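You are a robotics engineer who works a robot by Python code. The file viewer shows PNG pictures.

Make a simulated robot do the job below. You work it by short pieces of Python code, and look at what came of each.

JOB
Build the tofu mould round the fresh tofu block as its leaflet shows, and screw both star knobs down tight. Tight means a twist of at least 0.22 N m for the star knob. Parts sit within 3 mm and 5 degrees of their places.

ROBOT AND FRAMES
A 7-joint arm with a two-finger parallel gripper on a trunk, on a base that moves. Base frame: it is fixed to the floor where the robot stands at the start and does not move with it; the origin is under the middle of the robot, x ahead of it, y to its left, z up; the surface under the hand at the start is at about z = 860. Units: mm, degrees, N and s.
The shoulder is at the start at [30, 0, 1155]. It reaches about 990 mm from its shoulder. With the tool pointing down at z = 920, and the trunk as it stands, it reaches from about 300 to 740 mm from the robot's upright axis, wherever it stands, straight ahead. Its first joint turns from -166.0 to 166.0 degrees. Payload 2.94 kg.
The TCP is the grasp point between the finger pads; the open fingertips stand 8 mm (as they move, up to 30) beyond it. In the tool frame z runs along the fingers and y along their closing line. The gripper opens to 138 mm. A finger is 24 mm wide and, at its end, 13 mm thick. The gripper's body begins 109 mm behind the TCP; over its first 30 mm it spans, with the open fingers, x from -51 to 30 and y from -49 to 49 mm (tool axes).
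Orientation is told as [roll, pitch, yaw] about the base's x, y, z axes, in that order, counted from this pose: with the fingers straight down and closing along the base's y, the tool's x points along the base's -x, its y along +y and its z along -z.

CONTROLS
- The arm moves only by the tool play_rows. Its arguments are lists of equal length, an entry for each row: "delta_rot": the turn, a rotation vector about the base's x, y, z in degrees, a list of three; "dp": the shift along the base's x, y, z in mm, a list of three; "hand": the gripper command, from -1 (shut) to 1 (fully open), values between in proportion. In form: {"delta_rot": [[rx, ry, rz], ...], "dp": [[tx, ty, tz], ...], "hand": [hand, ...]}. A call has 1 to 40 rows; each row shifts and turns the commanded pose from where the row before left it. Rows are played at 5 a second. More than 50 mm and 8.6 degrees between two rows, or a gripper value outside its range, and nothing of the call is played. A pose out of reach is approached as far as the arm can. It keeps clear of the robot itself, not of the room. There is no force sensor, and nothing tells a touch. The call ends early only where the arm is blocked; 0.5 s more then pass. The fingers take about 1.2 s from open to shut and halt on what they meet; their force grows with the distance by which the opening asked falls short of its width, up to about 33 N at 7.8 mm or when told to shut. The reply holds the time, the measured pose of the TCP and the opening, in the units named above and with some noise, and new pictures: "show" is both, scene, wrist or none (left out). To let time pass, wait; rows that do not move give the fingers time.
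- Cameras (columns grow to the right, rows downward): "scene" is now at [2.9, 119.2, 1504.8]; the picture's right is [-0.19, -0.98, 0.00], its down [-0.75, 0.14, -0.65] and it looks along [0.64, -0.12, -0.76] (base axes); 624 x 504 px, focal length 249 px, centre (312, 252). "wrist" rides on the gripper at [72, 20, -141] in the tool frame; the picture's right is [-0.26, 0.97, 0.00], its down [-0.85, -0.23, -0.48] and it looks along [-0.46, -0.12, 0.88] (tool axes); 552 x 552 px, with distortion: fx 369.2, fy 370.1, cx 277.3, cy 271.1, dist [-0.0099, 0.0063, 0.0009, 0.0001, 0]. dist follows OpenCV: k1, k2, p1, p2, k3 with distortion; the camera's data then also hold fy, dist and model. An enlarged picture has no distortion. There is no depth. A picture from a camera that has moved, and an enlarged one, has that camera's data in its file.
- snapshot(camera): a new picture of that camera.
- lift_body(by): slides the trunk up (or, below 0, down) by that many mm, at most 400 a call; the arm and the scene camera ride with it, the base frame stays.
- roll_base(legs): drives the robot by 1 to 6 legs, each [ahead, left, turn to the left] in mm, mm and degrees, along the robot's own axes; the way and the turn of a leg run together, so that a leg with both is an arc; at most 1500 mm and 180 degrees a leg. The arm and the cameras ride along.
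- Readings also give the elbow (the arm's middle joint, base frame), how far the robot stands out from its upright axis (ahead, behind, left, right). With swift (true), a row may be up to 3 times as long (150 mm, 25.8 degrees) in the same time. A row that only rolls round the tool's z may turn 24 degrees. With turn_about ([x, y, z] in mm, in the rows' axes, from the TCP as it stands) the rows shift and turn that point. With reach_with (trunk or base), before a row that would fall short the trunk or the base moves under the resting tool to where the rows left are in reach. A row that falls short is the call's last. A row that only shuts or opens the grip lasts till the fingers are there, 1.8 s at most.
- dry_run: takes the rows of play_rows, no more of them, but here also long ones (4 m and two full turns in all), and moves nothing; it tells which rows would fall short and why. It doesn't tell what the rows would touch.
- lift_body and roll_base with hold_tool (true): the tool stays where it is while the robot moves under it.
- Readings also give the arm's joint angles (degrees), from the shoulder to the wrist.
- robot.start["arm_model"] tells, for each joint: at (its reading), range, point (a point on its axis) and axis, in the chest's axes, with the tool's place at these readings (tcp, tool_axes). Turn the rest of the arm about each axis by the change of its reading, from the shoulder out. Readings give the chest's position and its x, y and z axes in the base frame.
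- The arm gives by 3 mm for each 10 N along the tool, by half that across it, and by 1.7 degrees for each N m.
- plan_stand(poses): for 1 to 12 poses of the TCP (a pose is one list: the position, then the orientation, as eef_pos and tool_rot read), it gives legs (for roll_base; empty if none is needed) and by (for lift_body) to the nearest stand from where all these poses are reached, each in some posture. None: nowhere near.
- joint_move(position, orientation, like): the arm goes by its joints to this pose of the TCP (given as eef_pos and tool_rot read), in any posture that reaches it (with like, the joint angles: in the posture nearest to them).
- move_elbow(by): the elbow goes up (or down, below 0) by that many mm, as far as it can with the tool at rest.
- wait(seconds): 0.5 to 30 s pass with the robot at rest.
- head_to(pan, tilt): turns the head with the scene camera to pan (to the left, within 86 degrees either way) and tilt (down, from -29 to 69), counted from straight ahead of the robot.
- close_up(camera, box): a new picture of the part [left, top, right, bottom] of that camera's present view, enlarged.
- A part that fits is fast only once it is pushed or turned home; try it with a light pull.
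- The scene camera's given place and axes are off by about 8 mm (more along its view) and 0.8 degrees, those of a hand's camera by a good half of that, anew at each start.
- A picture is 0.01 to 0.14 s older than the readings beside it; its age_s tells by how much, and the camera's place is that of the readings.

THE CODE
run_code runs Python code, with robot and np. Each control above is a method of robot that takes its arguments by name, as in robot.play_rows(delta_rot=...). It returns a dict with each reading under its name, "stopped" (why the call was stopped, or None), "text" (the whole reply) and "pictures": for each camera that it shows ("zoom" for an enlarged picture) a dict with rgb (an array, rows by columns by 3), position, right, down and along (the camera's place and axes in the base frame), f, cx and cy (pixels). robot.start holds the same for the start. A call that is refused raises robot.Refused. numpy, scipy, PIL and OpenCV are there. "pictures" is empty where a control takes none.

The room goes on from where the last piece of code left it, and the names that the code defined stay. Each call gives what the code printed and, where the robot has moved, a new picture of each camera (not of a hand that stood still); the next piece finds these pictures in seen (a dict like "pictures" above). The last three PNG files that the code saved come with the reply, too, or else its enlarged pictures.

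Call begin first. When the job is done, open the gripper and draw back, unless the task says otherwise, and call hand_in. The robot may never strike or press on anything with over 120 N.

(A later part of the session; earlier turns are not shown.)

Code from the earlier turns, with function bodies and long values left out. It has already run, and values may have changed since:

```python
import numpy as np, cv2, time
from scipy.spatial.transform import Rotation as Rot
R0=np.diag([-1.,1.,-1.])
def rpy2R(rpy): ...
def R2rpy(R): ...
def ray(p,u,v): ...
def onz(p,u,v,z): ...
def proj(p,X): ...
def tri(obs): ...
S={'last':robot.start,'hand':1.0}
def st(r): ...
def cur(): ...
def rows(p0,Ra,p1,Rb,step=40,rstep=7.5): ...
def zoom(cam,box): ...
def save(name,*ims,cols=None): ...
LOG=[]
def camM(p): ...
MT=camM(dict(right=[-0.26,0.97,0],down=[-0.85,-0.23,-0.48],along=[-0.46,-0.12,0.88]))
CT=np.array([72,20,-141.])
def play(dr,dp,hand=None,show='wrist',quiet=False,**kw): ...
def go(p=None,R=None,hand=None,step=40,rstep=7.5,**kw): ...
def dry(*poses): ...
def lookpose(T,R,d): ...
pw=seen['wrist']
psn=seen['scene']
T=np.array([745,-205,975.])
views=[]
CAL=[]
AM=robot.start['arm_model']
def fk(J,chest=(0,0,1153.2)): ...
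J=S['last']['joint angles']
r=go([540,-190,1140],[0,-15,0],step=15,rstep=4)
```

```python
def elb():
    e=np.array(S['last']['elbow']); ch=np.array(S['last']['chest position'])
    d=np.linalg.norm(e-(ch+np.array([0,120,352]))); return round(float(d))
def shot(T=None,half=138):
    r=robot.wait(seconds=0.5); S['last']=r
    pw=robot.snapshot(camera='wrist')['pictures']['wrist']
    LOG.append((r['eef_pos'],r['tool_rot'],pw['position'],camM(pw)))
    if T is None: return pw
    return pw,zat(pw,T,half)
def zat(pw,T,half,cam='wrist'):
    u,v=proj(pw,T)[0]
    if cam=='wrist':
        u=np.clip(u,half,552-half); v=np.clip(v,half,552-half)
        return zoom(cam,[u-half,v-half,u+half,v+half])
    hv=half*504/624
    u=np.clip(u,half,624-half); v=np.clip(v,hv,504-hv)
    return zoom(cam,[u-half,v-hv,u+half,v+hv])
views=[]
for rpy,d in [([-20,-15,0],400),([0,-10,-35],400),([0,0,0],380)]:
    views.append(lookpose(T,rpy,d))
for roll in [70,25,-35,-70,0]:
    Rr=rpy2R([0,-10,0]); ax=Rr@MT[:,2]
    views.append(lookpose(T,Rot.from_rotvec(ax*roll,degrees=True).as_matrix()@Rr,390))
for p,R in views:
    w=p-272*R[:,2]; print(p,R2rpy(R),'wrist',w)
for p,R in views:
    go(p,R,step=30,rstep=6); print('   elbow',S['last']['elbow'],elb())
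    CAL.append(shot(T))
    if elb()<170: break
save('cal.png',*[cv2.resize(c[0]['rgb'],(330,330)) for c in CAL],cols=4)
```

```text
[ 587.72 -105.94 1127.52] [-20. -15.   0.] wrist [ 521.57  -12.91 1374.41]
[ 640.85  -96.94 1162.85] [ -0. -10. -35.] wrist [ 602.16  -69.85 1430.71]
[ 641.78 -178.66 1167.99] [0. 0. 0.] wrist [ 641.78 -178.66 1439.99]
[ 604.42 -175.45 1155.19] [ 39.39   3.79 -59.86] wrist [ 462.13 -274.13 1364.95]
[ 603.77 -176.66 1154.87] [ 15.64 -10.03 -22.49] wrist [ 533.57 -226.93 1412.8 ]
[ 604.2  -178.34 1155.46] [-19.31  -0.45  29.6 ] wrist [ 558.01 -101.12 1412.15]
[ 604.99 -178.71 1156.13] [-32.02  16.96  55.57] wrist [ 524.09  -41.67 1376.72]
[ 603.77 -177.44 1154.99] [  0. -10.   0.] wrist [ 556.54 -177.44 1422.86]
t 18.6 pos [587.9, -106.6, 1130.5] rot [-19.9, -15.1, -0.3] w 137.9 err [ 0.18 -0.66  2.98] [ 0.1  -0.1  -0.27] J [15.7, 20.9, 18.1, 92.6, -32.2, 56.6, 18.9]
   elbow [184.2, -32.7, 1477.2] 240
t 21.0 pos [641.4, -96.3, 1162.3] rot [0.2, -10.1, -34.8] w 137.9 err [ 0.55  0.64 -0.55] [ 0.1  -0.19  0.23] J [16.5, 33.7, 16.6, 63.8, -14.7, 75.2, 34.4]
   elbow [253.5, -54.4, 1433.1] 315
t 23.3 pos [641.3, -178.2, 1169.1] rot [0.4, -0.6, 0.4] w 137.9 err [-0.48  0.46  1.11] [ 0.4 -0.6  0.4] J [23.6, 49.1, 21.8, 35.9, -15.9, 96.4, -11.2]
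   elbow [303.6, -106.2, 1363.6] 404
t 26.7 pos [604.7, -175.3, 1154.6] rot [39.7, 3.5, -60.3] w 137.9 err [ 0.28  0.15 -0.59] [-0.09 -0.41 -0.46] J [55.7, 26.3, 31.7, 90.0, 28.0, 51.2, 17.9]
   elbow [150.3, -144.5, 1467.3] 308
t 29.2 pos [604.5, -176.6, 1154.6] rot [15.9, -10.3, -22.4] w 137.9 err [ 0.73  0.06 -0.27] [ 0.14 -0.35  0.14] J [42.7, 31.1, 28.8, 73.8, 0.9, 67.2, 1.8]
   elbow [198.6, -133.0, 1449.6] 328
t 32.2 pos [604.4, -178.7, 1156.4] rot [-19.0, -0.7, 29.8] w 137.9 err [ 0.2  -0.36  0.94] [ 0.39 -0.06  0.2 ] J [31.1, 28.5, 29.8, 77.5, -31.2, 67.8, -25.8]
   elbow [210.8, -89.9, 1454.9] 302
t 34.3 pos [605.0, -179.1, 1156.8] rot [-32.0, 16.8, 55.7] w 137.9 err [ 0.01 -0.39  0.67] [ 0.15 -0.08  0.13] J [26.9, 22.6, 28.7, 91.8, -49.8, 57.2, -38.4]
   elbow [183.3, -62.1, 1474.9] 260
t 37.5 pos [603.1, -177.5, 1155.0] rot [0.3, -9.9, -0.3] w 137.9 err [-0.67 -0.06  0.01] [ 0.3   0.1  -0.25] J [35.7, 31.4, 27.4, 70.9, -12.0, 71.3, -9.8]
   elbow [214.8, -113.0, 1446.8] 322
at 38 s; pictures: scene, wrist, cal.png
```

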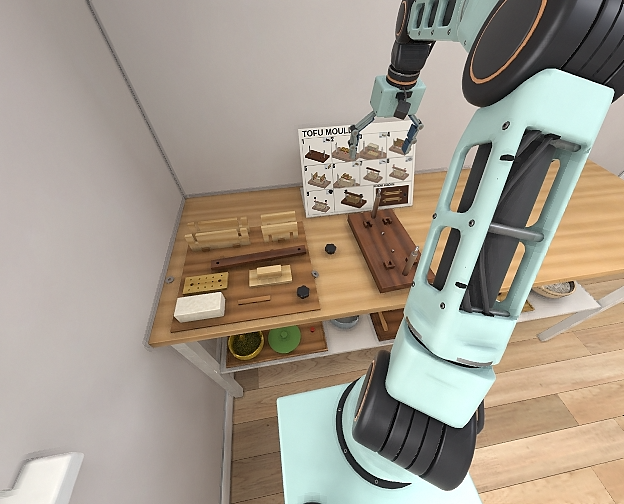

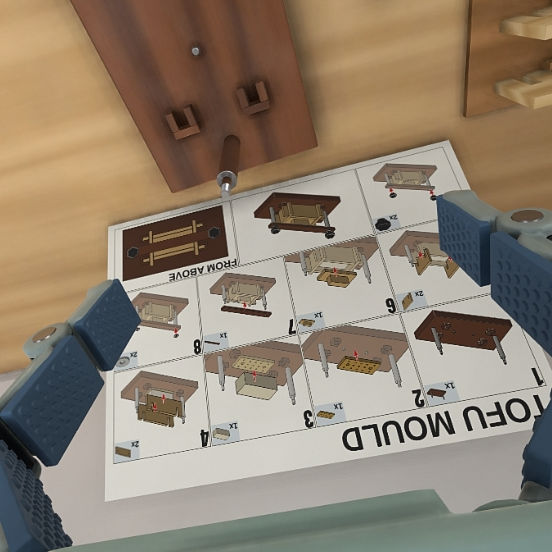

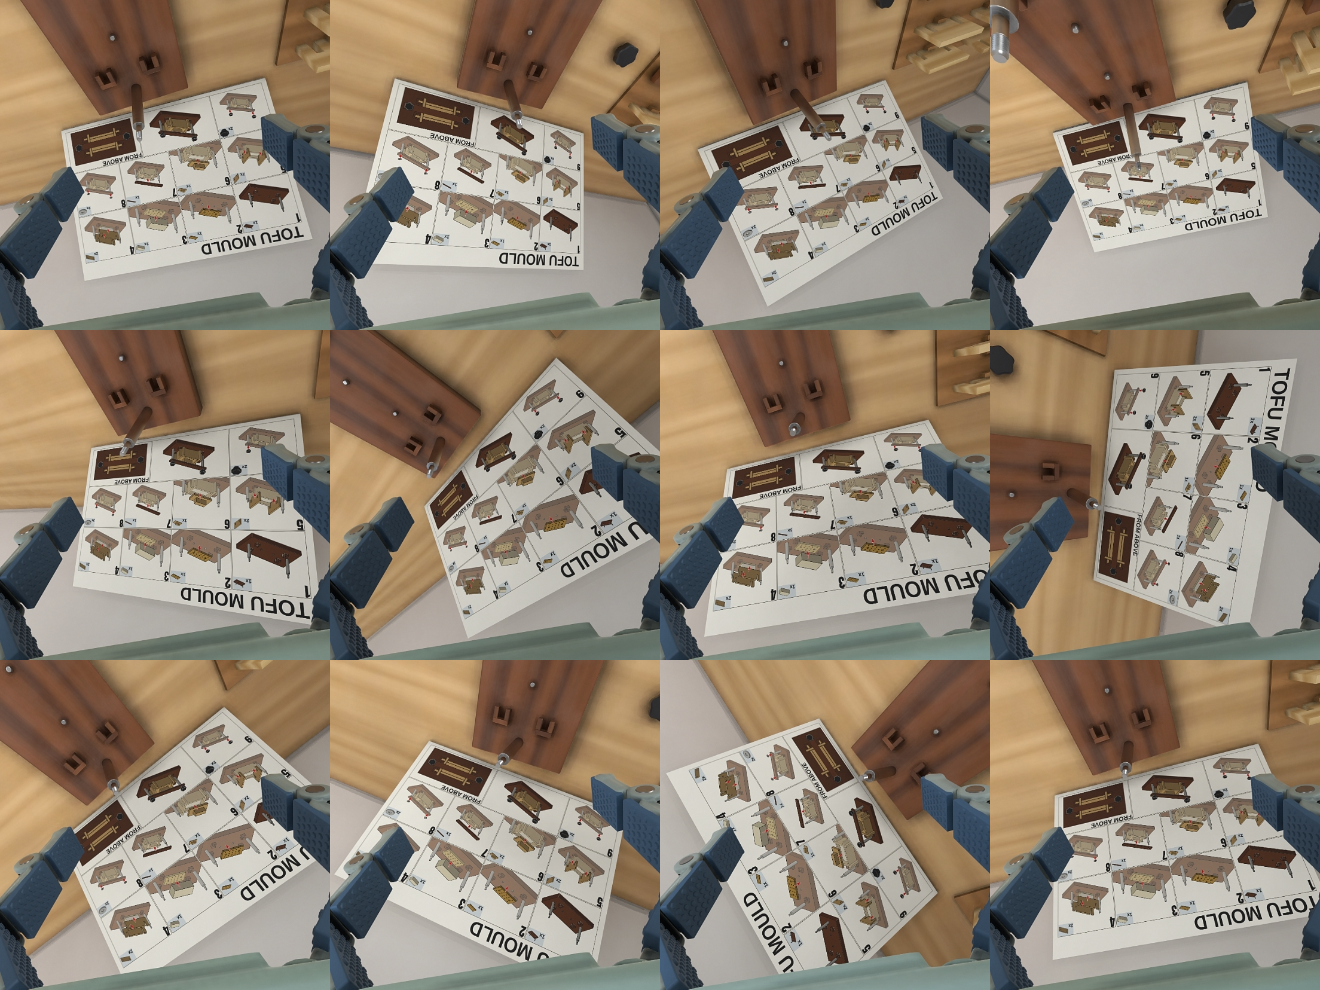

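```python
from scipy.optimize import least_squares
def fitmount():
    global CT,MT
    cs=[];ms=[]
    for e,rp,c,M in LOG:
        R=rpy2R(rp); cs.append(R.T@(np.array(c)-np.array(e))); ms.append(R.T@M)
    cs=np.array(cs); rm=Rot.from_matrix(np.array(ms)); m=rm.mean()
    print(len(cs),cs.mean(0),cs.std(0),(rm*m.inv()).as_rotvec(degrees=True).std(0))
    CT=cs.mean(0); MT=m.as_matrix(); print(MT.T.round(4).tolist())
fitmount()
gray=lambda p: cv2.cvtColor(p['rgb'],cv2.COLOR_RGB2GRAY)
# rough plane for rectification
sift=cv2.SIFT_create(4000)
ref=CAL[0][1]
def Kof(p): return np.array([[p['f'],0,p['cx']],[0,p.get('fy',p['f']),p['cy']],[0,0,1.]])
O=np.array([700,-205,872.]); ey=np.array([0,1,0.]); eu=np.array([150,0,262.]); eu/=np.linalg.norm(eu)
def Hplane(p,O,e1,e2,s,off):
    M=camM(p); A=np.array([e1/s,e2/s,O+e1*off[0]+e2*off[1]-p['position']]).T
    return Kof(p)@M.T@A
sc=2.0;W,Hh=860,640
def rect(p,H): return cv2.warpPerspective(gray(p),H,(W,Hh),flags=cv2.INTER_CUBIC|cv2.WARP_INVERSE_MAP)
H0=[Hplane(c[1],O,-ey,-eu,sc,(-215,-310)) for c in CAL]
Rs=[rect(c[1],H) for c,H in zip(CAL,H0)]
iref=11
k0,d0=sift.detectAndCompute(Rs[iref],None)
H1=[]
for i,im in enumerate(Rs):
    k,d=sift.detectAndCompute(im,None)
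    m=cv2.BFMatcher().knnMatch(d0,d,k=2); m=[a for a,b in m if a.distance<0.75*b.distance]
    a=np.float32([k0[x.queryIdx].pt for x in m]); b=np.float32([k[x.trainIdx].pt for x in m])
    Hx,inl=cv2.findHomography(a,b,cv2.RANSAC,1.5); H1.append(H0[i]@Hx); print(i,inl.sum(),end='; ')
Rs=[rect(c[1],H) for c,H in zip(CAL,H1)]
pts=cv2.goodFeaturesToTrack(Rs[iref],300,0.03,14,blockSize=9).reshape(-1,2)
OBS=[]
for i,im in enumerate(Rs):
    for j,(x,y) in enumerate(pts.astype(int)):
        if x<20 or y<20 or x>W-21 or y>Hh-21: continue
        t=cv2.GaussianBlur(Rs[iref],(0,0),1.0)[y-14:y+15,x-14:x+15] if False else Rs[iref][y-14:y+15,x-14:x+15]; s=im[y-18:y+19,x-18:x+19]
        if s.min()==0 and (s==0).sum()>30: continue
        if (t==0).sum()>20: continue
        c=cv2.matchTemplate(s,t,cv2.TM_CCOEFF_NORMED); _,mx,_,(a,b)=cv2.minMaxLoc(c)
        if mx<0.9 or a in(0,8) or b in(0,8): continue
        dx=0.5*(c[b,a-1]-c[b,a+1])/(c[b,a-1]-2*c[b,a]+c[b,a+1]); dy=0.5*(c[b-1,a]-c[b+1,a])/(c[b-1,a]-2*c[b,a]+c[b+1,a])
        q=H1[i]@np.array([x+a-4+dx,y+b-4+dy,1]); OBS.append((i,j,q[0]/q[2],q[1]/q[2]))
OBS=np.array(OBS); print(len(OBS),np.bincount(OBS[:,0].astype(int)))
def solve(usef=False,views=None):
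    ob=OBS if views is None else OBS[np.isin(OBS[:,0],views)]
    I=ob[:,0].astype(int);Jx=ob[:,1].astype(int)
    Ms=np.array([camM(c[1]) for c in CAL]);Cs=np.array([c[1]['position'] for c in CAL])
    f=np.array([c[1]['f'] for c in CAL]);cx=np.array([c[1]['cx'] for c in CAL]);cy=np.array([c[1]['cy'] for c in CAL])
    def res(x,ret=False):
        dR=Rot.from_rotvec(x[3:6],degrees=True).as_matrix(); M=Ms@dR; C=Cs+Ms@x[:3]
        k=1+(x[6]/100 if usef else 0)
        d=np.stack([(ob[:,2]-cx[I])/f[I]/k,(ob[:,3]-cy[I])/f[I]/k,np.ones(len(I))],1)
        d=np.einsum('nij,nj->ni',M[I],d); d/=np.linalg.norm(d,axis=1)[:,None]
        Pm=np.eye(3)-d[:,:,None]*d[:,None,:]
        A=np.zeros((len(pts),3,3))+1e-9*np.eye(3);b=np.zeros((len(pts),3))
        np.add.at(A,Jx,Pm);np.add.at(b,Jx,np.einsum('nij,nj->ni',Pm,C[I]))
        X=np.linalg.solve(A,b[:,:,None])[:,:,0]
        e=np.einsum('nij,nj->ni',Pm,X[Jx]-C[I])
        ok=np.bincount(Jx,minlength=len(pts))[Jx]>=4
        if ret: return e[ok],I[ok],X
        return np.r_[e[ok].ravel(),x[6]*1e-3]
    s=least_squares(res,np.zeros(7),loss='soft_l1',f_scale=0.2,x_scale=[1,1,1,.1,.1,.1,.1])
    e,Ii,X=res(s.x,True); e0,_,_=res(np.zeros(7),True)
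    print('x',s.x.round(3).tolist(),'med',np.median(np.linalg.norm(e,axis=1)).round(3),'before',np.median(np.linalg.norm(e0,axis=1)).round(3),[round(float(np.median(np.linalg.norm(e[Ii==i],axis=1))),2) for i in np.unique(Ii)])
    return s.x
XC=solve(); solve(True); solve(views=[0,2,4,6,7,10]); solve(views=[1,3,5,8,9,11]);
```

```text
27 [  73.07   18.42 -141.8 ] [0.93 0.82 0.99] [0.1  0.09 0.08]
[[-0.262, 0.9651, -0.0002], [-0.8487, -0.2304, -0.4761], [-0.4595, -0.1246, 0.8794]]
0 340; 1 294; 2 299; 3 305; 4 285; 5 308; 6 312; 7 297; 8 311; 9 296; 10 306; 11 1107; 2131 [193 182 163 162 181 171 182 180 175 170 176 196]
x [2.294, 1.611, 10.032, 0.739, -0.123, 0.988, 0.0] med 0.758 before 1.23 [1.35, 1.07, 0.58, 0.22, 0.69, 0.26, 0.71, 0.33, 1.51, 1.09, 1.48, 0.53]
x [2.241, 1.518, 9.632, 0.715, -0.113, 1.034, 2.099] med 0.763 before 1.23 [1.35, 1.05, 0.53, 0.19, 0.68, 0.32, 0.7, 0.31, 1.5, 1.09, 1.49, 0.53]
x [-0.398, 0.6, -4.185, 0.64, 0.196, 1.594, 0.0] med 0.785 before 1.937 [1.1, 0.56, 0.69, 0.88, 0.6, 0.83]
x [2.887, 3.444, 7.76, 0.755, -0.158, 0.744, 0.0] med 0.459 before 1.113 [0.57, 0.15, 0.49, 1.04, 0.46, 0.38]
at 38 s; pictures: none, as the robot has not moved
```

```python
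ims=[]
for i in range(8):
    r=robot.play_rows(delta_rot=[[0,0,0]],dp=[[0,0,0]],hand=[1],show='wrist'); p=r['pictures']['wrist']
    R=rpy2R(r['tool_rot'])
    q=robot.snapshot(camera='wrist')['pictures']['wrist']
    z=zoom('wrist',[250,250,342,342]); ims.append(z)
    sh=cv2.phaseCorrelate(np.float32(gray(ims[0])),np.float32(gray(z)))[0]
    print(r['eef_pos'],r['tool_rot'],p['position'],q['position'],z['position'],R.T@(p['position']-r['eef_pos']),Rot.from_matrix(camM(p)@MT.T@R0.T).as_euler('xyz',degrees=True),np.array(sh), r['joint angles'])
print(S['cmdp'],R2rpy(S['cmdR']))
for e,rp,c,M in LOG:
    R=rpy2R(rp); print(e,rp,R.T@(np.array(c)-np.array(e)), Rot.from_matrix(R.T@M@MT.T).as_rotvec(degrees=True))
```

```text
[603.1, -177.3, 1154.9] [0.2, -9.8, -0.2] [ 507.  -160.  1282.4] [ 507.  -160.  1282.4] [ 507.  -160.  1282.4] [  73.05   17.46 -141.95] [ 0.31 -9.86 -0.26] [0. 0.] [35.7, 31.4, 27.4, 70.9, -12.1, 71.3, -9.9]
[603.1, -177.3, 1154.9] [0.2, -9.8, 0.0] [ 507.  -160.  1282.4] [ 507.  -160.  1282.4] [ 507.  -160.  1282.4] [  73.     17.8  -141.94] [ 0.31 -9.86 -0.26] [-0.06  0.06] [35.7, 31.4, 27.4, 70.9, -12.1, 71.3, -9.9]
[603.1, -177.4, 1154.9] [0.2, -9.8, 0.0] [ 507.  -160.  1282.4] [ 507.  -160.  1282.4] [ 507.  -160.  1282.4] [  73.     17.9  -141.94] [ 0.31 -9.86 -0.26] [0.01 0.03] [35.7, 31.4, 27.4, 70.9, -12.1, 71.3, -9.9]
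[603.1, -177.4, 1154.9] [0.2, -9.8, 0.0] [ 507.  -160.  1282.4] [ 507.  -160.  1282.4] [ 507.  -160.  1282.4] [  73.     17.9  -141.94] [ 0.3  -9.86 -0.26] [0.13 0.03] [35.7, 31.4, 27.4, 70.9, -12.1, 71.3, -9.9]
[603.1, -177.4, 1154.9] [0.2, -9.8, 0.0] [ 507.  -160.  1282.4] [ 507.  -160.  1282.4] [ 507.  -160.  1282.4] [  73.     17.9  -141.94] [ 0.31 -9.86 -0.26] [ 0.08 -0.03] [35.7, 31.4, 27.4, 70.9, -12.1, 71.3, -9.9]
[603.1, -177.3, 1154.9] [0.2, -9.8, 0.0] [ 507.  -160.  1282.4] [ 507.  -160.  1282.4] [ 507.  -160.  1282.4] [  73.     17.8  -141.94] [ 0.31 -9.86 -0.26] [0.02 0.05] [35.7, 31.4, 27.4, 70.9, -12.1, 71.3, -9.9]
[603.1, -177.3, 1154.9] [0.2, -9.8, 0.0] [ 507.  -160.  1282.4] [ 507.  -160.  1282.4] [ 507.  -160.  1282.4] [  73.     17.8  -141.94] [ 0.31 -9.86 -0.26] [-0.04  0.08] [35.7, 31.4, 27.4, 70.9, -12.1, 71.3, -9.9]
[603.1, -177.3, 1154.9] [0.2, -9.8, 0.0] [ 507.  -160.  1282.4] [ 507.  -160.  1282.4] [ 507.  -160.  1282.4] [  73.     17.8  -141.94] [ 0.31 -9.86 -0.26] [-0.03 -0.01] [35.7, 31.4, 27.4, 70.9, -12.1, 71.3, -9.9]
[ 603.77 -177.44 1154.99] [  0. -10.  -0.]
[540.0, -172.5, 1129.1] [0.2, -24.9, -0.2] [  73.72   17.15 -140.77] [-0.06 -0.09  0.03]
[540.2, -172.5, 1128.9] [0.3, -25.0, -0.1] [  74.13   17.92 -141.51] [ 0.   -0.13  0.06]
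[570.1, -289.6, 1146.9] [0.3, -20.1, 35.1] [  72.34   18.6  -142.34] [-0.01  0.15  0.04]
[570.3, -289.7, 1146.6] [0.1, -20.0, 34.9] [  73.24   18.8  -142.73] [-0.02 -0.02  0.  ]
[514.4, -277.8, 1113.8] [25.1, -30.0, -0.1] [  73.17   18.98 -143.85] [ 0.2  -0.09 -0.07]
[514.5, -277.9, 1113.9] [24.9, -29.9, -0.1] [  73.51   18.33 -144.54] [-0.11 -0.02 -0.05]
[440.3, -165.5, 1065.4] [-0.1, -45.0, 0.3] [  72.06   17.64 -141.67] [ 0.05 -0.07 -0.15]
[440.3, -165.8, 1065.4] [0.1, -45.1, 0.4] [  71.58   18.2  -141.92] [ 0.22  0.08 -0.05]
[459.8, -141.3, 1105.8] [-1.9, -46.0, -0.9] [  71.57   18.82 -142.18] [ 0.01  0.07 -0.08]
[499.4, -169.7, 1126.2] [0.0, -34.9, -0.1] [  71.66   17.55 -142.9 ] [-0.2  -0.07 -0.1 ]
[542.0, -190.0, 1140.5] [0.2, -14.8, 0.0] [  74.41   18.8  -142.27] [ 0.03 -0.05  0.05]
[587.9, -106.6, 1130.5] [-19.9, -15.1, -0.3] [  74.05   18.75 -140.5 ] [-0.09 -0.11 -0.07]
[587.7, -106.6, 1130.3] [-19.7, -15.2, -0.1] [  72.99   18.31 -140.55] [0.04 0.06 0.05]
[641.4, -96.3, 1162.3] [0.2, -10.1, -34.8] [  72.51   18.16 -141.34] [ 0.05 -0.07  0.15]
[641.5, -96.4, 1162.0] [0.1, -10.1, -34.8] [  72.47   17.83 -141.27] [ 0.   -0.08  0.08]
[641.3, -178.2, 1169.1] [0.4, -0.6, 0.4] [  73.32   18.   -139.95] [-0.01  0.13  0.15]
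[641.5, -178.0, 1168.8] [0.2, -0.5, 0.2] [  72.81   17.75 -140.68] [-0.08  0.05 -0.02]
[604.7, -175.3, 1154.6] [39.7, 3.5, -60.3] [  71.82   18.59 -142.53] [0.12 0.18 0.03]
[604.6, -175.1, 1154.5] [39.7, 3.7, -60.1] [  72.42   18.56 -142.22] [ 0.18 -0.04 -0.05]
[604.5, -176.6, 1154.6] [15.9, -10.3, -22.4] [  72.74   18.73 -141.04] [0.02 0.15 0.01]
[604.5, -176.6, 1154.6] [16.0, -10.3, -22.5] [  72.76   18.88 -140.93] [0.07 0.14 0.05]
[604.4, -178.7, 1156.4] [-19.0, -0.7, 29.8] [  74.91   18.24 -141.36] [-0.03 -0.12 -0.04]
[604.5, -178.8, 1156.3] [-19.0, -0.9, 29.6] [  74.64   17.98 -141.55] [-0.08  0.02 -0.15]
[605.0, -179.1, 1156.8] [-32.0, 16.8, 55.7] [  73.82   20.64 -141.94] [-0.07  0.06 -0.1 ]
[605.1, -178.9, 1156.5] [-31.9, 16.9, 55.6] [  74.2    20.88 -141.8 ] [-0.05 -0.07  0.01]
[603.1, -177.5, 1155.0] [0.3, -9.9, -0.3] [  72.92   17.74 -142.16] [-0.08  0.01  0.13]
[603.1, -177.3, 1154.9] [0.2, -9.8, -0.2] [  73.05   17.46 -141.95] [-0.1  -0.07  0.08]
at 40 s; pictures: scene, wrist, 114_zoom.png, 117_zoom.png, 120_zoom.png
```

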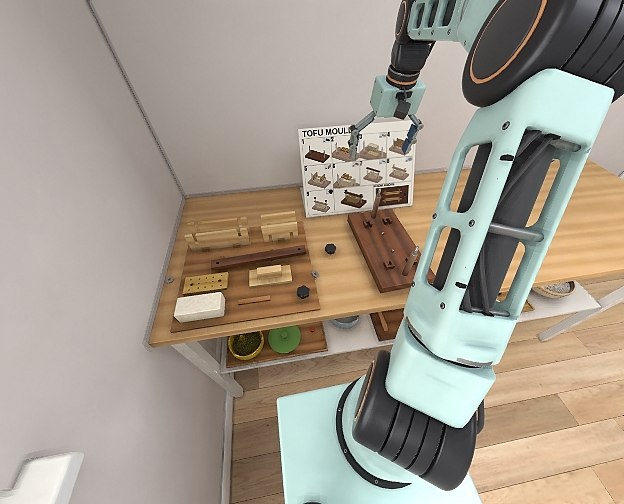

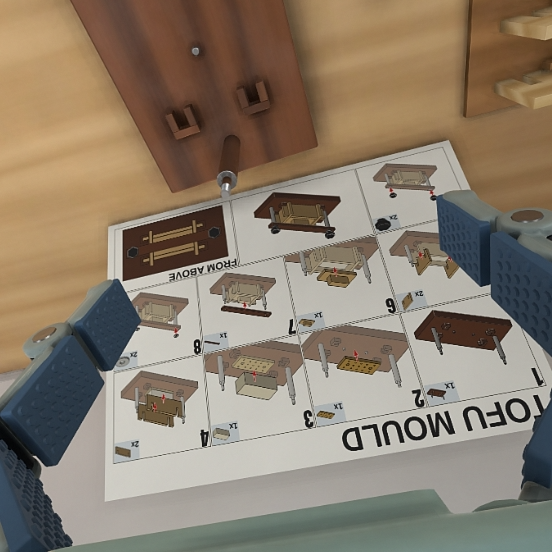

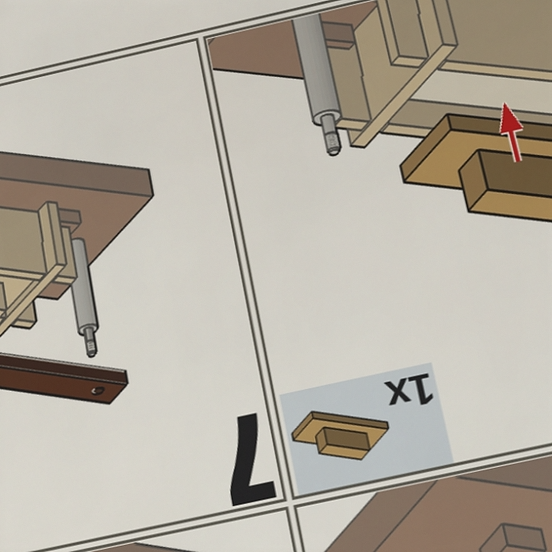

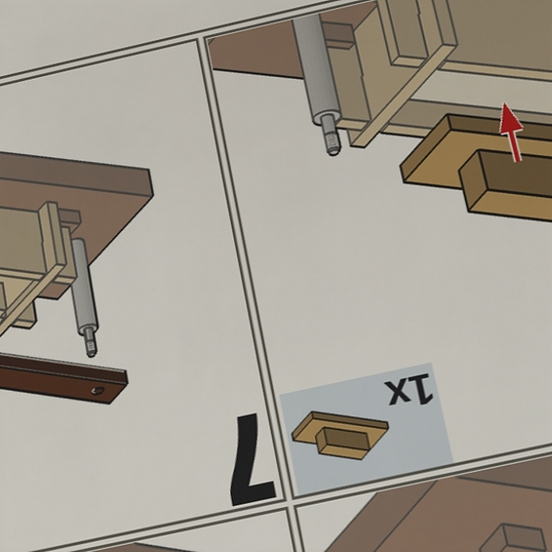

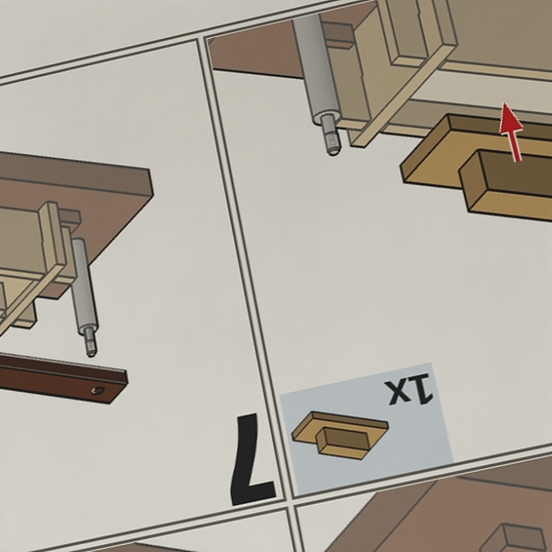

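```python
def findlog(p):
    c=[l for l in LOG if np.allclose(l[2],p['position'],atol=0.01)]; return c[-1]
I=OBS[:,0].astype(int);Jx=OBS[:,1].astype(int)
keep=np.bincount(Jx,minlength=len(pts))[Jx]>=6
ob=OBS[keep];I=I[keep];Jx=Jx[keep]
Ms=np.array([camM(c[1]) for c in CAL]);Cs=np.array([c[1]['position'] for c in CAL])
f=np.array([c[1]['f'] for c in CAL]);cx=np.array([c[1]['cx'] for c in CAL]);cy=np.array([c[1]['cy'] for c in CAL])
print(f,cx,cy)
n=len(CAL)
def resf(x,ret=False):
    y=x[:6*n].reshape(n,6)
    M=Ms@Rot.from_rotvec(y[:,3:],degrees=True).as_matrix(); C=Cs+np.einsum('nij,nj->ni',Ms,y[:,:3])
    k=1+x[-3]/100
    d=np.stack([(ob[:,2]-cx[I]-x[-2])/f[I]/k,(ob[:,3]-cy[I]-x[-1])/f[I]/k,np.ones(len(I))],1)
    d=np.einsum('nij,nj->ni',M[I],d); d/=np.linalg.norm(d,axis=1)[:,None]
    Pm=np.eye(3)-d[:,:,None]*d[:,None,:]
    A=np.zeros((len(pts),3,3))+1e-9*np.eye(3);b=np.zeros((len(pts),3))
    np.add.at(A,Jx,Pm);np.add.at(b,Jx,np.einsum('nij,nj->ni',Pm,C[I]))
    X=np.linalg.solve(A,b[:,:,None])[:,:,0]
    e=np.einsum('nij,nj->ni',Pm,X[Jx]-C[I])
    if ret: return e,M,C,X
    ym=y-y.mean(0)
    return np.r_[e.ravel()/0.1,(ym[:,:3]/3).ravel(),(ym[:,3:]/0.3).ravel(),y.mean(0)[:3]/5,y.mean(0)[3:]/0.5,x[-3]/fp,x[-2:]/cp]
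for fp,cp in [(1e-3,1e-3),(2,10)]:
    s=least_squares(resf,np.zeros(6*n+3),loss='soft_l1',f_scale=1.5,x_scale='jac')
    e,Mv,Cv,Xl=resf(s.x,True); print('med',np.median(np.linalg.norm(e,axis=1)),s.x[-3:])
    y=s.x[:6*n].reshape(n,6)
    for i in range(n):
        l=findlog(CAL[i][0]); R=Ms[i]@MT.T
        print(i,y[i],'cam-eef in cam axes',Ms[i].T@(Cs[i]-l[0]-R@CT))
    print(y.mean(0),y.std(0))
```

```text
[736.1 736.1 736.1 736.1 736.1 736.1 736.  736.1 736.1 736.1 736.1 736.1] [273.3 270.9 270.6 273.2 268.4 272.7 274.  270.9 273.5 271.4 275.  269.2] [274.1 275.1 276.6 272.9 278.1 276.5 277.3 277.8 274.9 275.7 273.3 273.4]
med 0.009078581474469053 [ 0. -0. -0.]
0 [ 0.24 -0.47  5.32  0.39 -0.1   0.2 ] cam-eef in cam axes [-0.76 -0.58 -0.17]
1 [ 2.1  -0.44  5.57  0.45  0.04  0.28] cam-eef in cam axes [ 0.38  0.26 -0.94]
2 [ 1.32 -0.19  7.    0.47  0.04  0.25] cam-eef in cam axes [ 0.16  0.94 -2.61]
3 [ 0.74 -0.23  5.28  0.39  0.02  0.45] cam-eef in cam axes [-0.34  1.31  0.6 ]
4 [ 0.49 -0.55  5.46  0.33  0.06  0.27] cam-eef in cam axes [-0.28 -0.63  1.14]
5 [-0.03 -0.11  4.95  0.4   0.05  0.25] cam-eef in cam axes [-0.47  0.6   0.81]
6 [ 0.35 -1.33  5.49  0.39  0.01  0.36] cam-eef in cam axes [-0.41 -0.34  1.18]
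7 [ 1.16 -0.2   5.3   0.33  0.08  0.34] cam-eef in cam axes [-0.04  0.96 -0.09]
8 [-0.14  0.13  4.81  0.26  0.03  0.31] cam-eef in cam axes [ 0.21 -0.58  0.84]
9 [ 1.82 -0.08  5.72  0.41 -0.04  0.26] cam-eef in cam axes [-0.46 -1.46 -0.46]
10 [-0.34 -1.23  5.74  0.33 -0.04  0.32] cam-eef in cam axes [ 2.22 -1.38 -0.83]
11 [ 1.24 -0.53  5.45  0.4  -0.02  0.15] cam-eef in cam axes [-0.74  0.41 -0.01]
[ 0.75 -0.44  5.51  0.38  0.01  0.29] [0.75 0.42 0.52 0.06 0.05 0.08]
med 0.00751692757997199 [ 0.   -0.21 -0.55]
0 [ 0.19 -0.61  4.82  0.41 -0.11  0.2 ] cam-eef in cam axes [-0.76 -0.58 -0.17]
1 [ 2.04 -0.51  5.08  0.48  0.03  0.27] cam-eef in cam axes [ 0.38  0.26 -0.94]
2 [ 1.28 -0.29  6.47  0.5   0.03  0.25] cam-eef in cam axes [ 0.16  0.94 -2.61]
3 [ 0.69 -0.38  4.71  0.42  0.01  0.45] cam-eef in cam axes [-0.34  1.31  0.6 ]
4 [ 0.47 -0.64  4.97  0.36  0.05  0.27] cam-eef in cam axes [-0.28 -0.63  1.14]
5 [-0.05 -0.18  4.46  0.44  0.04  0.25] cam-eef in cam axes [-0.47  0.6   0.81]
6 [ 0.33 -1.38  5.03  0.41 -0.    0.36] cam-eef in cam axes [-0.41 -0.34  1.18]
7 [ 1.14 -0.33  4.85  0.35  0.07  0.34] cam-eef in cam axes [-0.04  0.96 -0.09]
8 [-0.15  0.04  4.34  0.28  0.02  0.31] cam-eef in cam axes [ 0.21 -0.58  0.84]
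9 [ 1.77 -0.16  5.25  0.44 -0.05  0.25] cam-eef in cam axes [-0.46 -1.46 -0.46]
10 [-0.39 -1.34  5.28  0.35 -0.05  0.31] cam-eef in cam axes [ 2.22 -1.38 -0.83]
11 [ 1.22 -0.6   4.98  0.42 -0.03  0.14] cam-eef in cam axes [-0.74  0.41 -0.01]
[ 0.71 -0.53  5.02  0.4   0.    0.28] [0.75 0.42 0.51 0.06 0.05 0.08]
at 40 s; pictures: none, as the robot has not moved
```

```python
MT0=camM(dict(right=[-0.26,0.97,0],down=[-0.85,-0.23,-0.48],along=[-0.46,-0.12,0.88])); CT0=np.array([72,20,-141.])
def lp0(T,R,d):
    R=np.array(R,float)
    if R.shape==(3,): R=rpy2R(R)
    return np.array(T,float)-d*(R@MT0[:,2])-R@CT0, R
cm=[lp0(T,a,d) for a,d in [([0,-25,0],420),([0,-20,35],420),([25,-30,0],440),([0,-45,0],480),([-20,-15,0],400),([0,-10,-35],400),([0,0,0],380)]]
for roll in [70,25,-35,-70,0]:
    Rr=rpy2R([0,-10,0]); ax=Rr@MT0[:,2]
    cm.append(lp0(T,Rot.from_rotvec(ax*roll,degrees=True).as_matrix()@Rr,390))
fp,cp=1e-3,1e-3
s=least_squares(resf,np.zeros(6*n+3),loss='soft_l1',f_scale=1.5,x_scale='jac')
e,Mv,Cv,Xl=resf(s.x,True)
def handeye(tp,tR,name,sp=0.8,sr=0.1):
    # world similarity + mount
    def rs(x):
        G=Rot.from_rotvec(x[3:6],degrees=True).as_matrix(); c0=Cv.mean(0)
        Cw=(Cv-c0)@G.T*(1+x[6]/100)+c0+x[:3]; Mw=G@Mv
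        Mt=MT@Rot.from_rotvec(x[10:13],degrees=True).as_matrix()
        Rt=Mw@Mt.T; pt=Cw-Rt@(CT+x[7:10])
        return pt-tp, Rot.from_matrix(Rt@tR.transpose(0,2,1)).as_rotvec(degrees=True)
    s=least_squares(lambda x:np.r_[rs(x)[0].ravel()/sp,rs(x)[1].ravel()/sr],np.zeros(13))
    a,b=rs(s.x); cov=np.linalg.inv(s.jac.T@s.jac)
    print(name,'mount',CT+s.x[7:10],s.x[10:13],'sd',np.sqrt(np.diag(cov))[7:13],'scale',s.x[6].round(2),'res',a.std(0),b.std(0))
    return s.x,a,b
eP=np.array([findlog(c[0])[0] for c in CAL]); eR=np.array([rpy2R(findlog(c[0])[1]) for c in CAL])
x1,a1,b1=handeye(eP,eR,'eef')
x2,a2,b2=handeye(np.array([c[0] for c in cm]),np.array([c[1] for c in cm]),'cmd',1,0.2)
cR=Ms@MT.T; cP=Cs-cR@CT
x3,a3,b3=handeye(cP,cR,'cam')
x4,a4,b4=handeye((cP+eP)/2,cR,'avg')
print(np.c_[a1,a2,a3]); print(np.c_[b1,b2,b3])
```

```text
eef mount [  69.71   19.7  -135.26] [0.32 0.03 0.32] sd [1.8  0.69 3.62 0.05 0.05 0.09] scale 0.2 res [0.38 0.44 0.57] [0.06 0.06 0.09]
cmd mount [  72.07   19.2  -138.3 ] [0.32 0.22 0.42] sd [2.36 0.88 4.63 0.1  0.1  0.15] scale 0.95 res [0.54 0.41 1.  ] [0.12 0.17 0.13]
cam mount [  70.4    18.6  -135.88] [0.4  0.   0.34] sd [1.79 0.69 3.62 0.05 0.05 0.09] scale 0.13 res [0.52 0.67 0.44] [0.07 0.05 0.06]
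avg mount [  69.68   19.11 -135.08] [0.4  0.01 0.37] sd [1.79 0.69 3.62 0.05 0.05 0.09] scale 0.03 res [0.32 0.48 0.38] [0.07 0.05 0.06]
[[-0.96 -0.94 -0.82  0.62  0.17 -1.7  -0.51 -0.67 -0.19]
 [-0.03  0.74  0.62  0.13  1.05 -0.09 -0.56  0.81 -0.23]
 [-0.09 -0.38  0.46  0.69 -0.06  0.55  0.98  0.48 -0.84]
 [ 0.42 -0.25 -0.05 -0.99  0.27 -1.54 -0.67  0.21 -0.27]
 [ 0.44  0.35 -0.72  0.2  -0.65  2.23  0.08  0.37  0.01]
 [-0.16  0.22  0.6   0.33  0.04 -0.16 -0.24  0.03  0.63]
 [ 0.08 -0.31 -1.1  -0.37  0.2  -0.46 -0.47 -0.23 -0.33]
 [ 0.02  0.39  0.24  0.04 -0.24 -0.22  0.33 -0.35  0.44]
 [-0.01 -0.07 -0.28  0.67 -0.45 -0.34 -0.25 -1.19  0.74]
 [-0.01  0.42  0.14 -0.13  0.03  0.84  0.36  1.06 -0.28]
 [-0.26 -0.15  0.48 -0.92 -0.3   0.45  0.79 -0.97  0.33]
 [ 0.57 -0.01  0.43 -0.27 -0.05  0.43  0.16  0.44 -0.  ]]
[[-0.1  -0.09 -0.09 -0.02  0.06 -0.13 -0.14  0.05 -0.04]
 [-0.01  0.04  0.04 -0.12  0.11 -0.08  0.01  0.06  0.02]
 [ 0.07 -0.    0.19 -0.21  0.24 -0.02 -0.01  0.04  0.06]
 [-0.03  0.07 -0.16 -0.1   0.11  0.18  0.14 -0.01 -0.06]
 [ 0.   -0.   -0.03  0.09 -0.06 -0.11  0.01 -0.01  0.06]
 [ 0.04 -0.06 -0.01 -0.07  0.05  0.19  0.03  0.04  0.06]
 [ 0.12  0.04 -0.04  0.12 -0.31  0.18  0.05  0.   -0.06]
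 [-0.09  0.01  0.   -0.07 -0.02 -0.19 -0.01 -0.06 -0.08]
 [-0.01  0.05 -0.04  0.04 -0.12  0.01 -0.04 -0.1  -0.05]
 [-0.05  0.1   0.11  0.24 -0.11  0.11 -0.04  0.03 -0.  ]
 [ 0.08 -0.11 -0.02  0.03 -0.11  0.02  0.05 -0.05  0.  ]
 [ 0.02 -0.03  0.04  0.02  0.32 -0.14 -0.09  0.05  0.1 ]]
at 40 s; pictures: none, as the robot has not moved
```

```python
CTt=np.array([70.5,19.1,-136.0]); MTt=MT@Rot.from_rotvec([0.38,0.01,0.35],degrees=True).as_matrix()
def toolpose(pw,r):
    R=camM(pw)@MT.T
    Re=rpy2R(r['tool_rot']); R=Rot.from_matrix(np.array([R,Re])).mean([0.65,0.35]).as_matrix()
    p=0.5*(np.array(pw['position'])-R@CT)+0.5*np.array(r['eef_pos'])
    return p,R
def setcam(v):
    M=v['tR']@MTt; v['position']=v['tp']+v['tR']@CTt; v['right'],v['down'],v['along']=M.T; return v
def hires(box=(0,0,552,552),k=3,settle=True):
    if settle: r=robot.wait(seconds=0.5); S['last']=r
    r=S['last']
    pw=robot.snapshot(camera='wrist')['pictures']['wrist']
    LOG.append((r['eef_pos'],r['tool_rot'],pw['position'],camM(pw)))
    l,t,rr,b=[float(x) for x in box]; l=max(l,0);t=max(t,0);rr=min(rr,552);b=min(b,552)
    ts=552/k; F=369.2*k
    W=int((rr-l)*k);H=int((b-t)*k); cx=(277.3-l)*k; cy=(271.1-t)*k
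    nx=max(1,int(np.ceil((rr-l-8)/(ts-8)-1e-6))); ny=max(1,int(np.ceil((b-t-8)/(ts-8)-1e-6)))
    acc=np.zeros((H,W,3),np.float32);ws=np.zeros((H,W),np.float32)
    w1=np.minimum(np.minimum(np.arange(552),np.arange(552)[::-1])/20.,1)+1e-3; w2=np.float32(np.outer(w1,w1))
    for y in (np.linspace(t,b-ts,ny) if ny>1 else [min(max((t+b-ts)/2,0),552-ts)]):
        for x in (np.linspace(l,rr-ts,nx) if nx>1 else [min(max((l+rr-ts)/2,0),552-ts)]):
            z=zoom('wrist',[x,y,x+ts,y+ts])
            Hm=np.array([[F,0,cx],[0,F,cy],[0,0,1]])@camM(pw).T@camM(z)@np.linalg.inv(Kof(z))
            im=cv2.warpPerspective(np.float32(z['rgb']),Hm,(W,H),flags=cv2.INTER_LINEAR,borderMode=cv2.BORDER_REPLICATE)
            w=cv2.warpPerspective(w2,Hm,(W,H),flags=cv2.INTER_NEAREST)
            ov=(w>0.05)&(ws>0.05)
            if ov.sum()>500: im=im*((acc[ov]/ws[ov][:,None]).mean(0)/im[ov].mean(0))
            acc+=im*w[:,:,None]; ws+=w
    tp,tR=toolpose(pw,r)
    v=dict(rgb=np.uint8(np.clip(acc/np.maximum(ws,1e-6)[:,:,None],0,255)),f=F,cx=cx,cy=cy,tp=tp,tR=tR,w=r['grip_width'],raw=pw,cmdp=S['cmdp'].copy(),cmdR=S['cmdR'].copy())
    return setcam(v)
def boxof(X,m=10):
    tp,tR=S['cmdp'],S['cmdR']; p=setcam(dict(tp=tp,tR=tR,f=369.2,cx=277.3,cy=271.1))
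    uv=proj(p,X); return [uv[:,0].min()-m,uv[:,1].min()-m,uv[:,0].max()+m,uv[:,1].max()+m]
VB=[]
go([520,-215,1085],[0,0,0],step=30); print(elb())
VB.append(hires((60,0,520,500),3)); save('b0.png',VB[0])
```

```text
t 41.6 pos [518.9, -216.8, 1085.1] rot [0.3, -0.6, 0.0] w 137.9 err [-1.1 -1.8  0.1] [ 0.3 -0.6  0. ] J [42.8, 29.7, 26.9, 84.8, -13.4, 68.3, -14.0]
317
at 42 s; pictures: scene, wrist, b0.png
```

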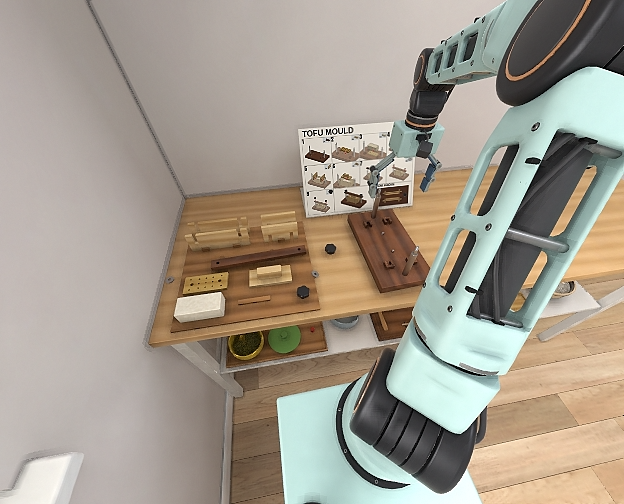

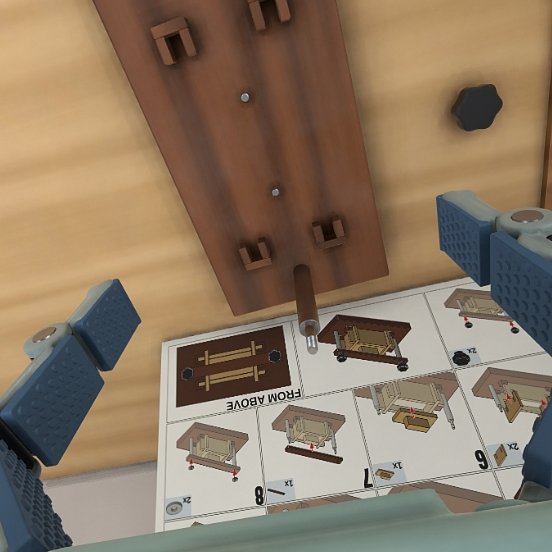

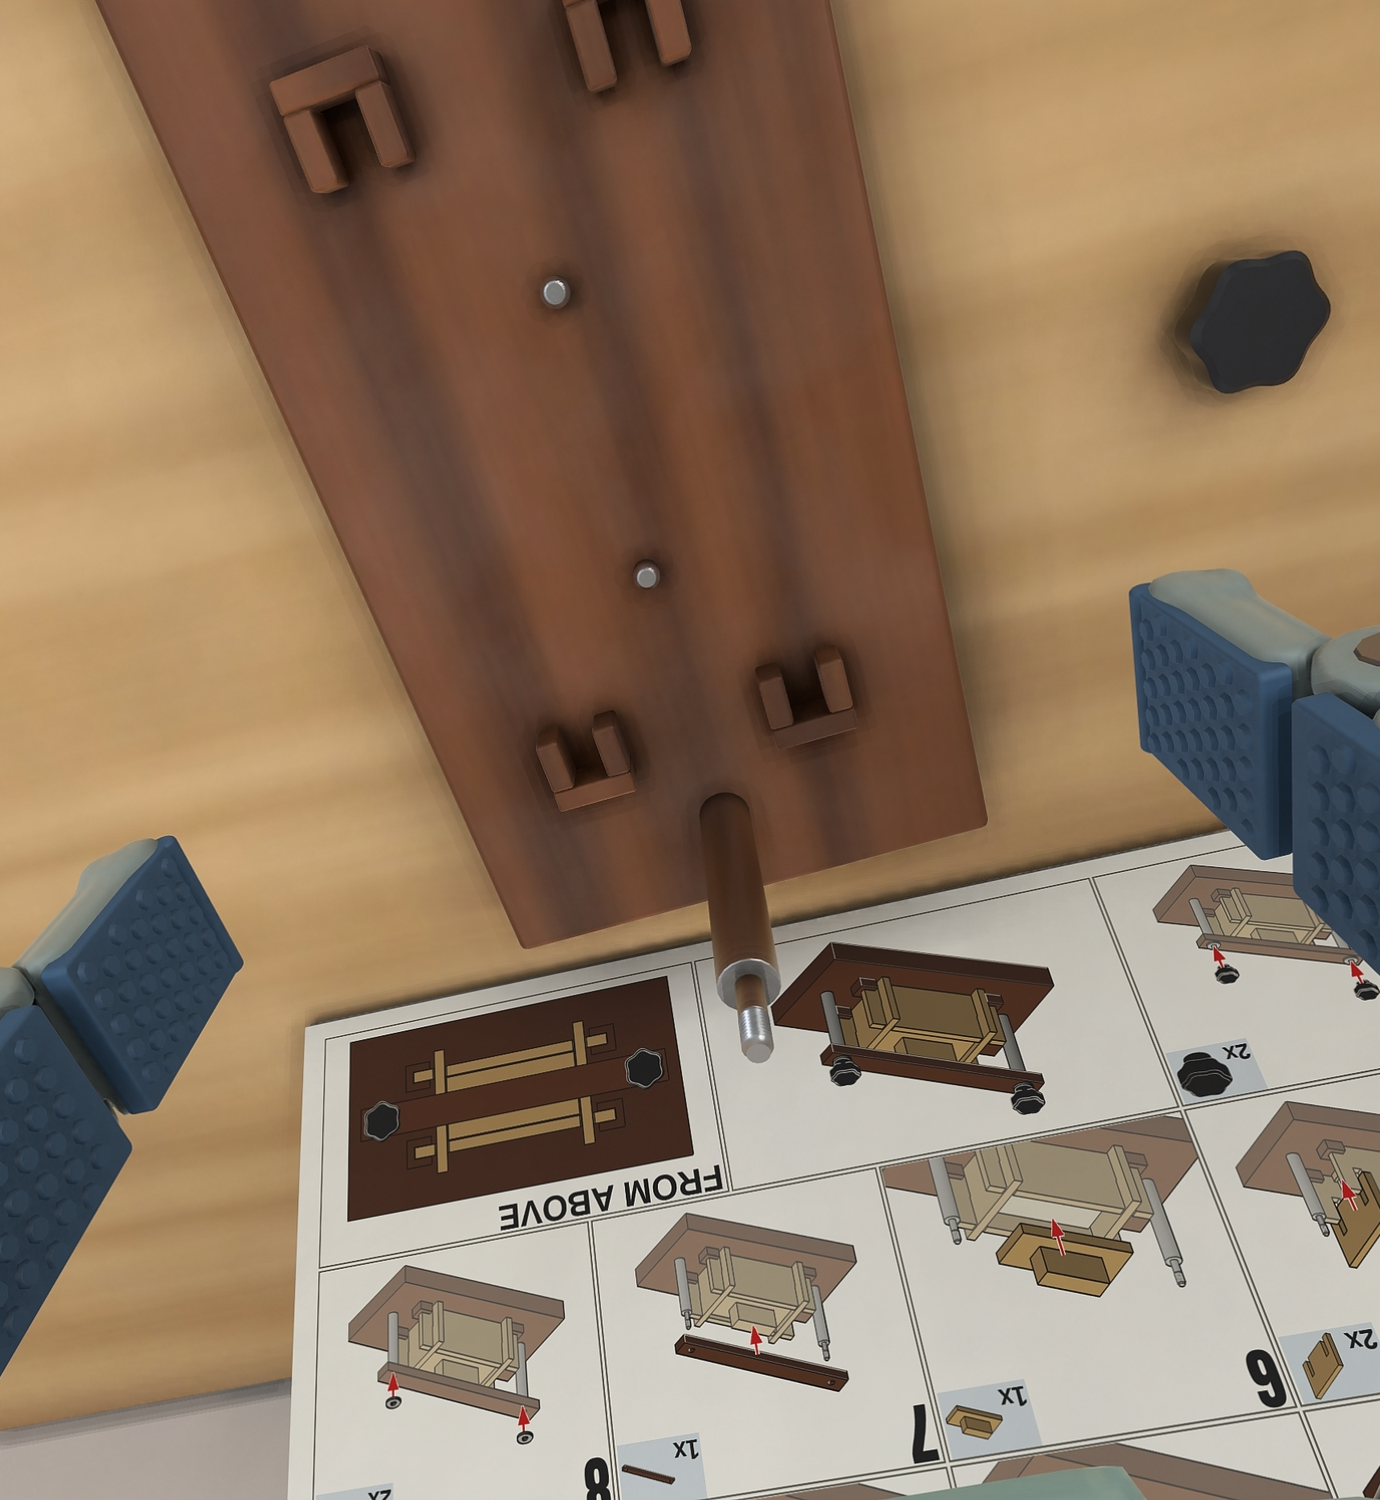

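```python
for p,yaw in [([440,-225,1085],0),([500,-280,1075],90),([500,-225,1085],0),([505,-170,1075],-90),([580,-215,1085],-165)]:
    go(p,[0,0,yaw],step=30); print(elb())
    VB.append(hires((0,0,552,500),3))
save('b1.png',VB[1]['rgb'][:1200]);save('b2.png',VB[2]['rgb'][:1200]);save('b4.png',VB[4]['rgb'][:1200])
```

```text
t 43.2 pos [439.9, -224.9, 1084.4] rot [0.3, -0.4, -0.1] w 137.9 err [-0.1  0.1 -0.6] [ 0.3 -0.4 -0.1] J [50.6, 19.0, 26.6, 100.2, -8.9, 62.7, -21.1]
260
t 46.5 pos [499.6, -280.1, 1075.3] rot [0.6, -0.2, 90.1] w 137.9 err [-0.4 -0.1  0.3] [0.2 0.6 0.1] J [57.8, 36.3, 41.5, 81.4, -24.4, 72.0, -104.1]
360
t 49.7 pos [499.8, -226.0, 1086.2] rot [0.1, -0.1, -0.4] w 137.9 err [-0.2 -1.   1.2] [ 0.1 -0.1 -0.4] J [43.1, 27.3, 24.1, 87.7, -11.6, 67.5, -16.6]
304
t 53.3 pos [504.8, -172.6, 1074.7] rot [0.3, -0.2, -90.2] w 137.9 err [-0.2 -2.6 -0.3] [-0.2 -0.3 -0.2] J [26.0, 23.7, 8.0, 93.0, -3.7, 63.2, 73.2]
272
t 56.2 pos [577.9, -215.7, 1084.2] rot [0.2, 0.2, -165.3] w 137.9 err [-2.1 -0.7 -0.8] [-0.14 -0.24 -0.3 ] J [17.6, 36.9, -6.5, 69.5, 4.1, 73.6, 141.3]
339
at 57 s; pictures: scene, wrist, b1.png, b2.png, b4.png
```

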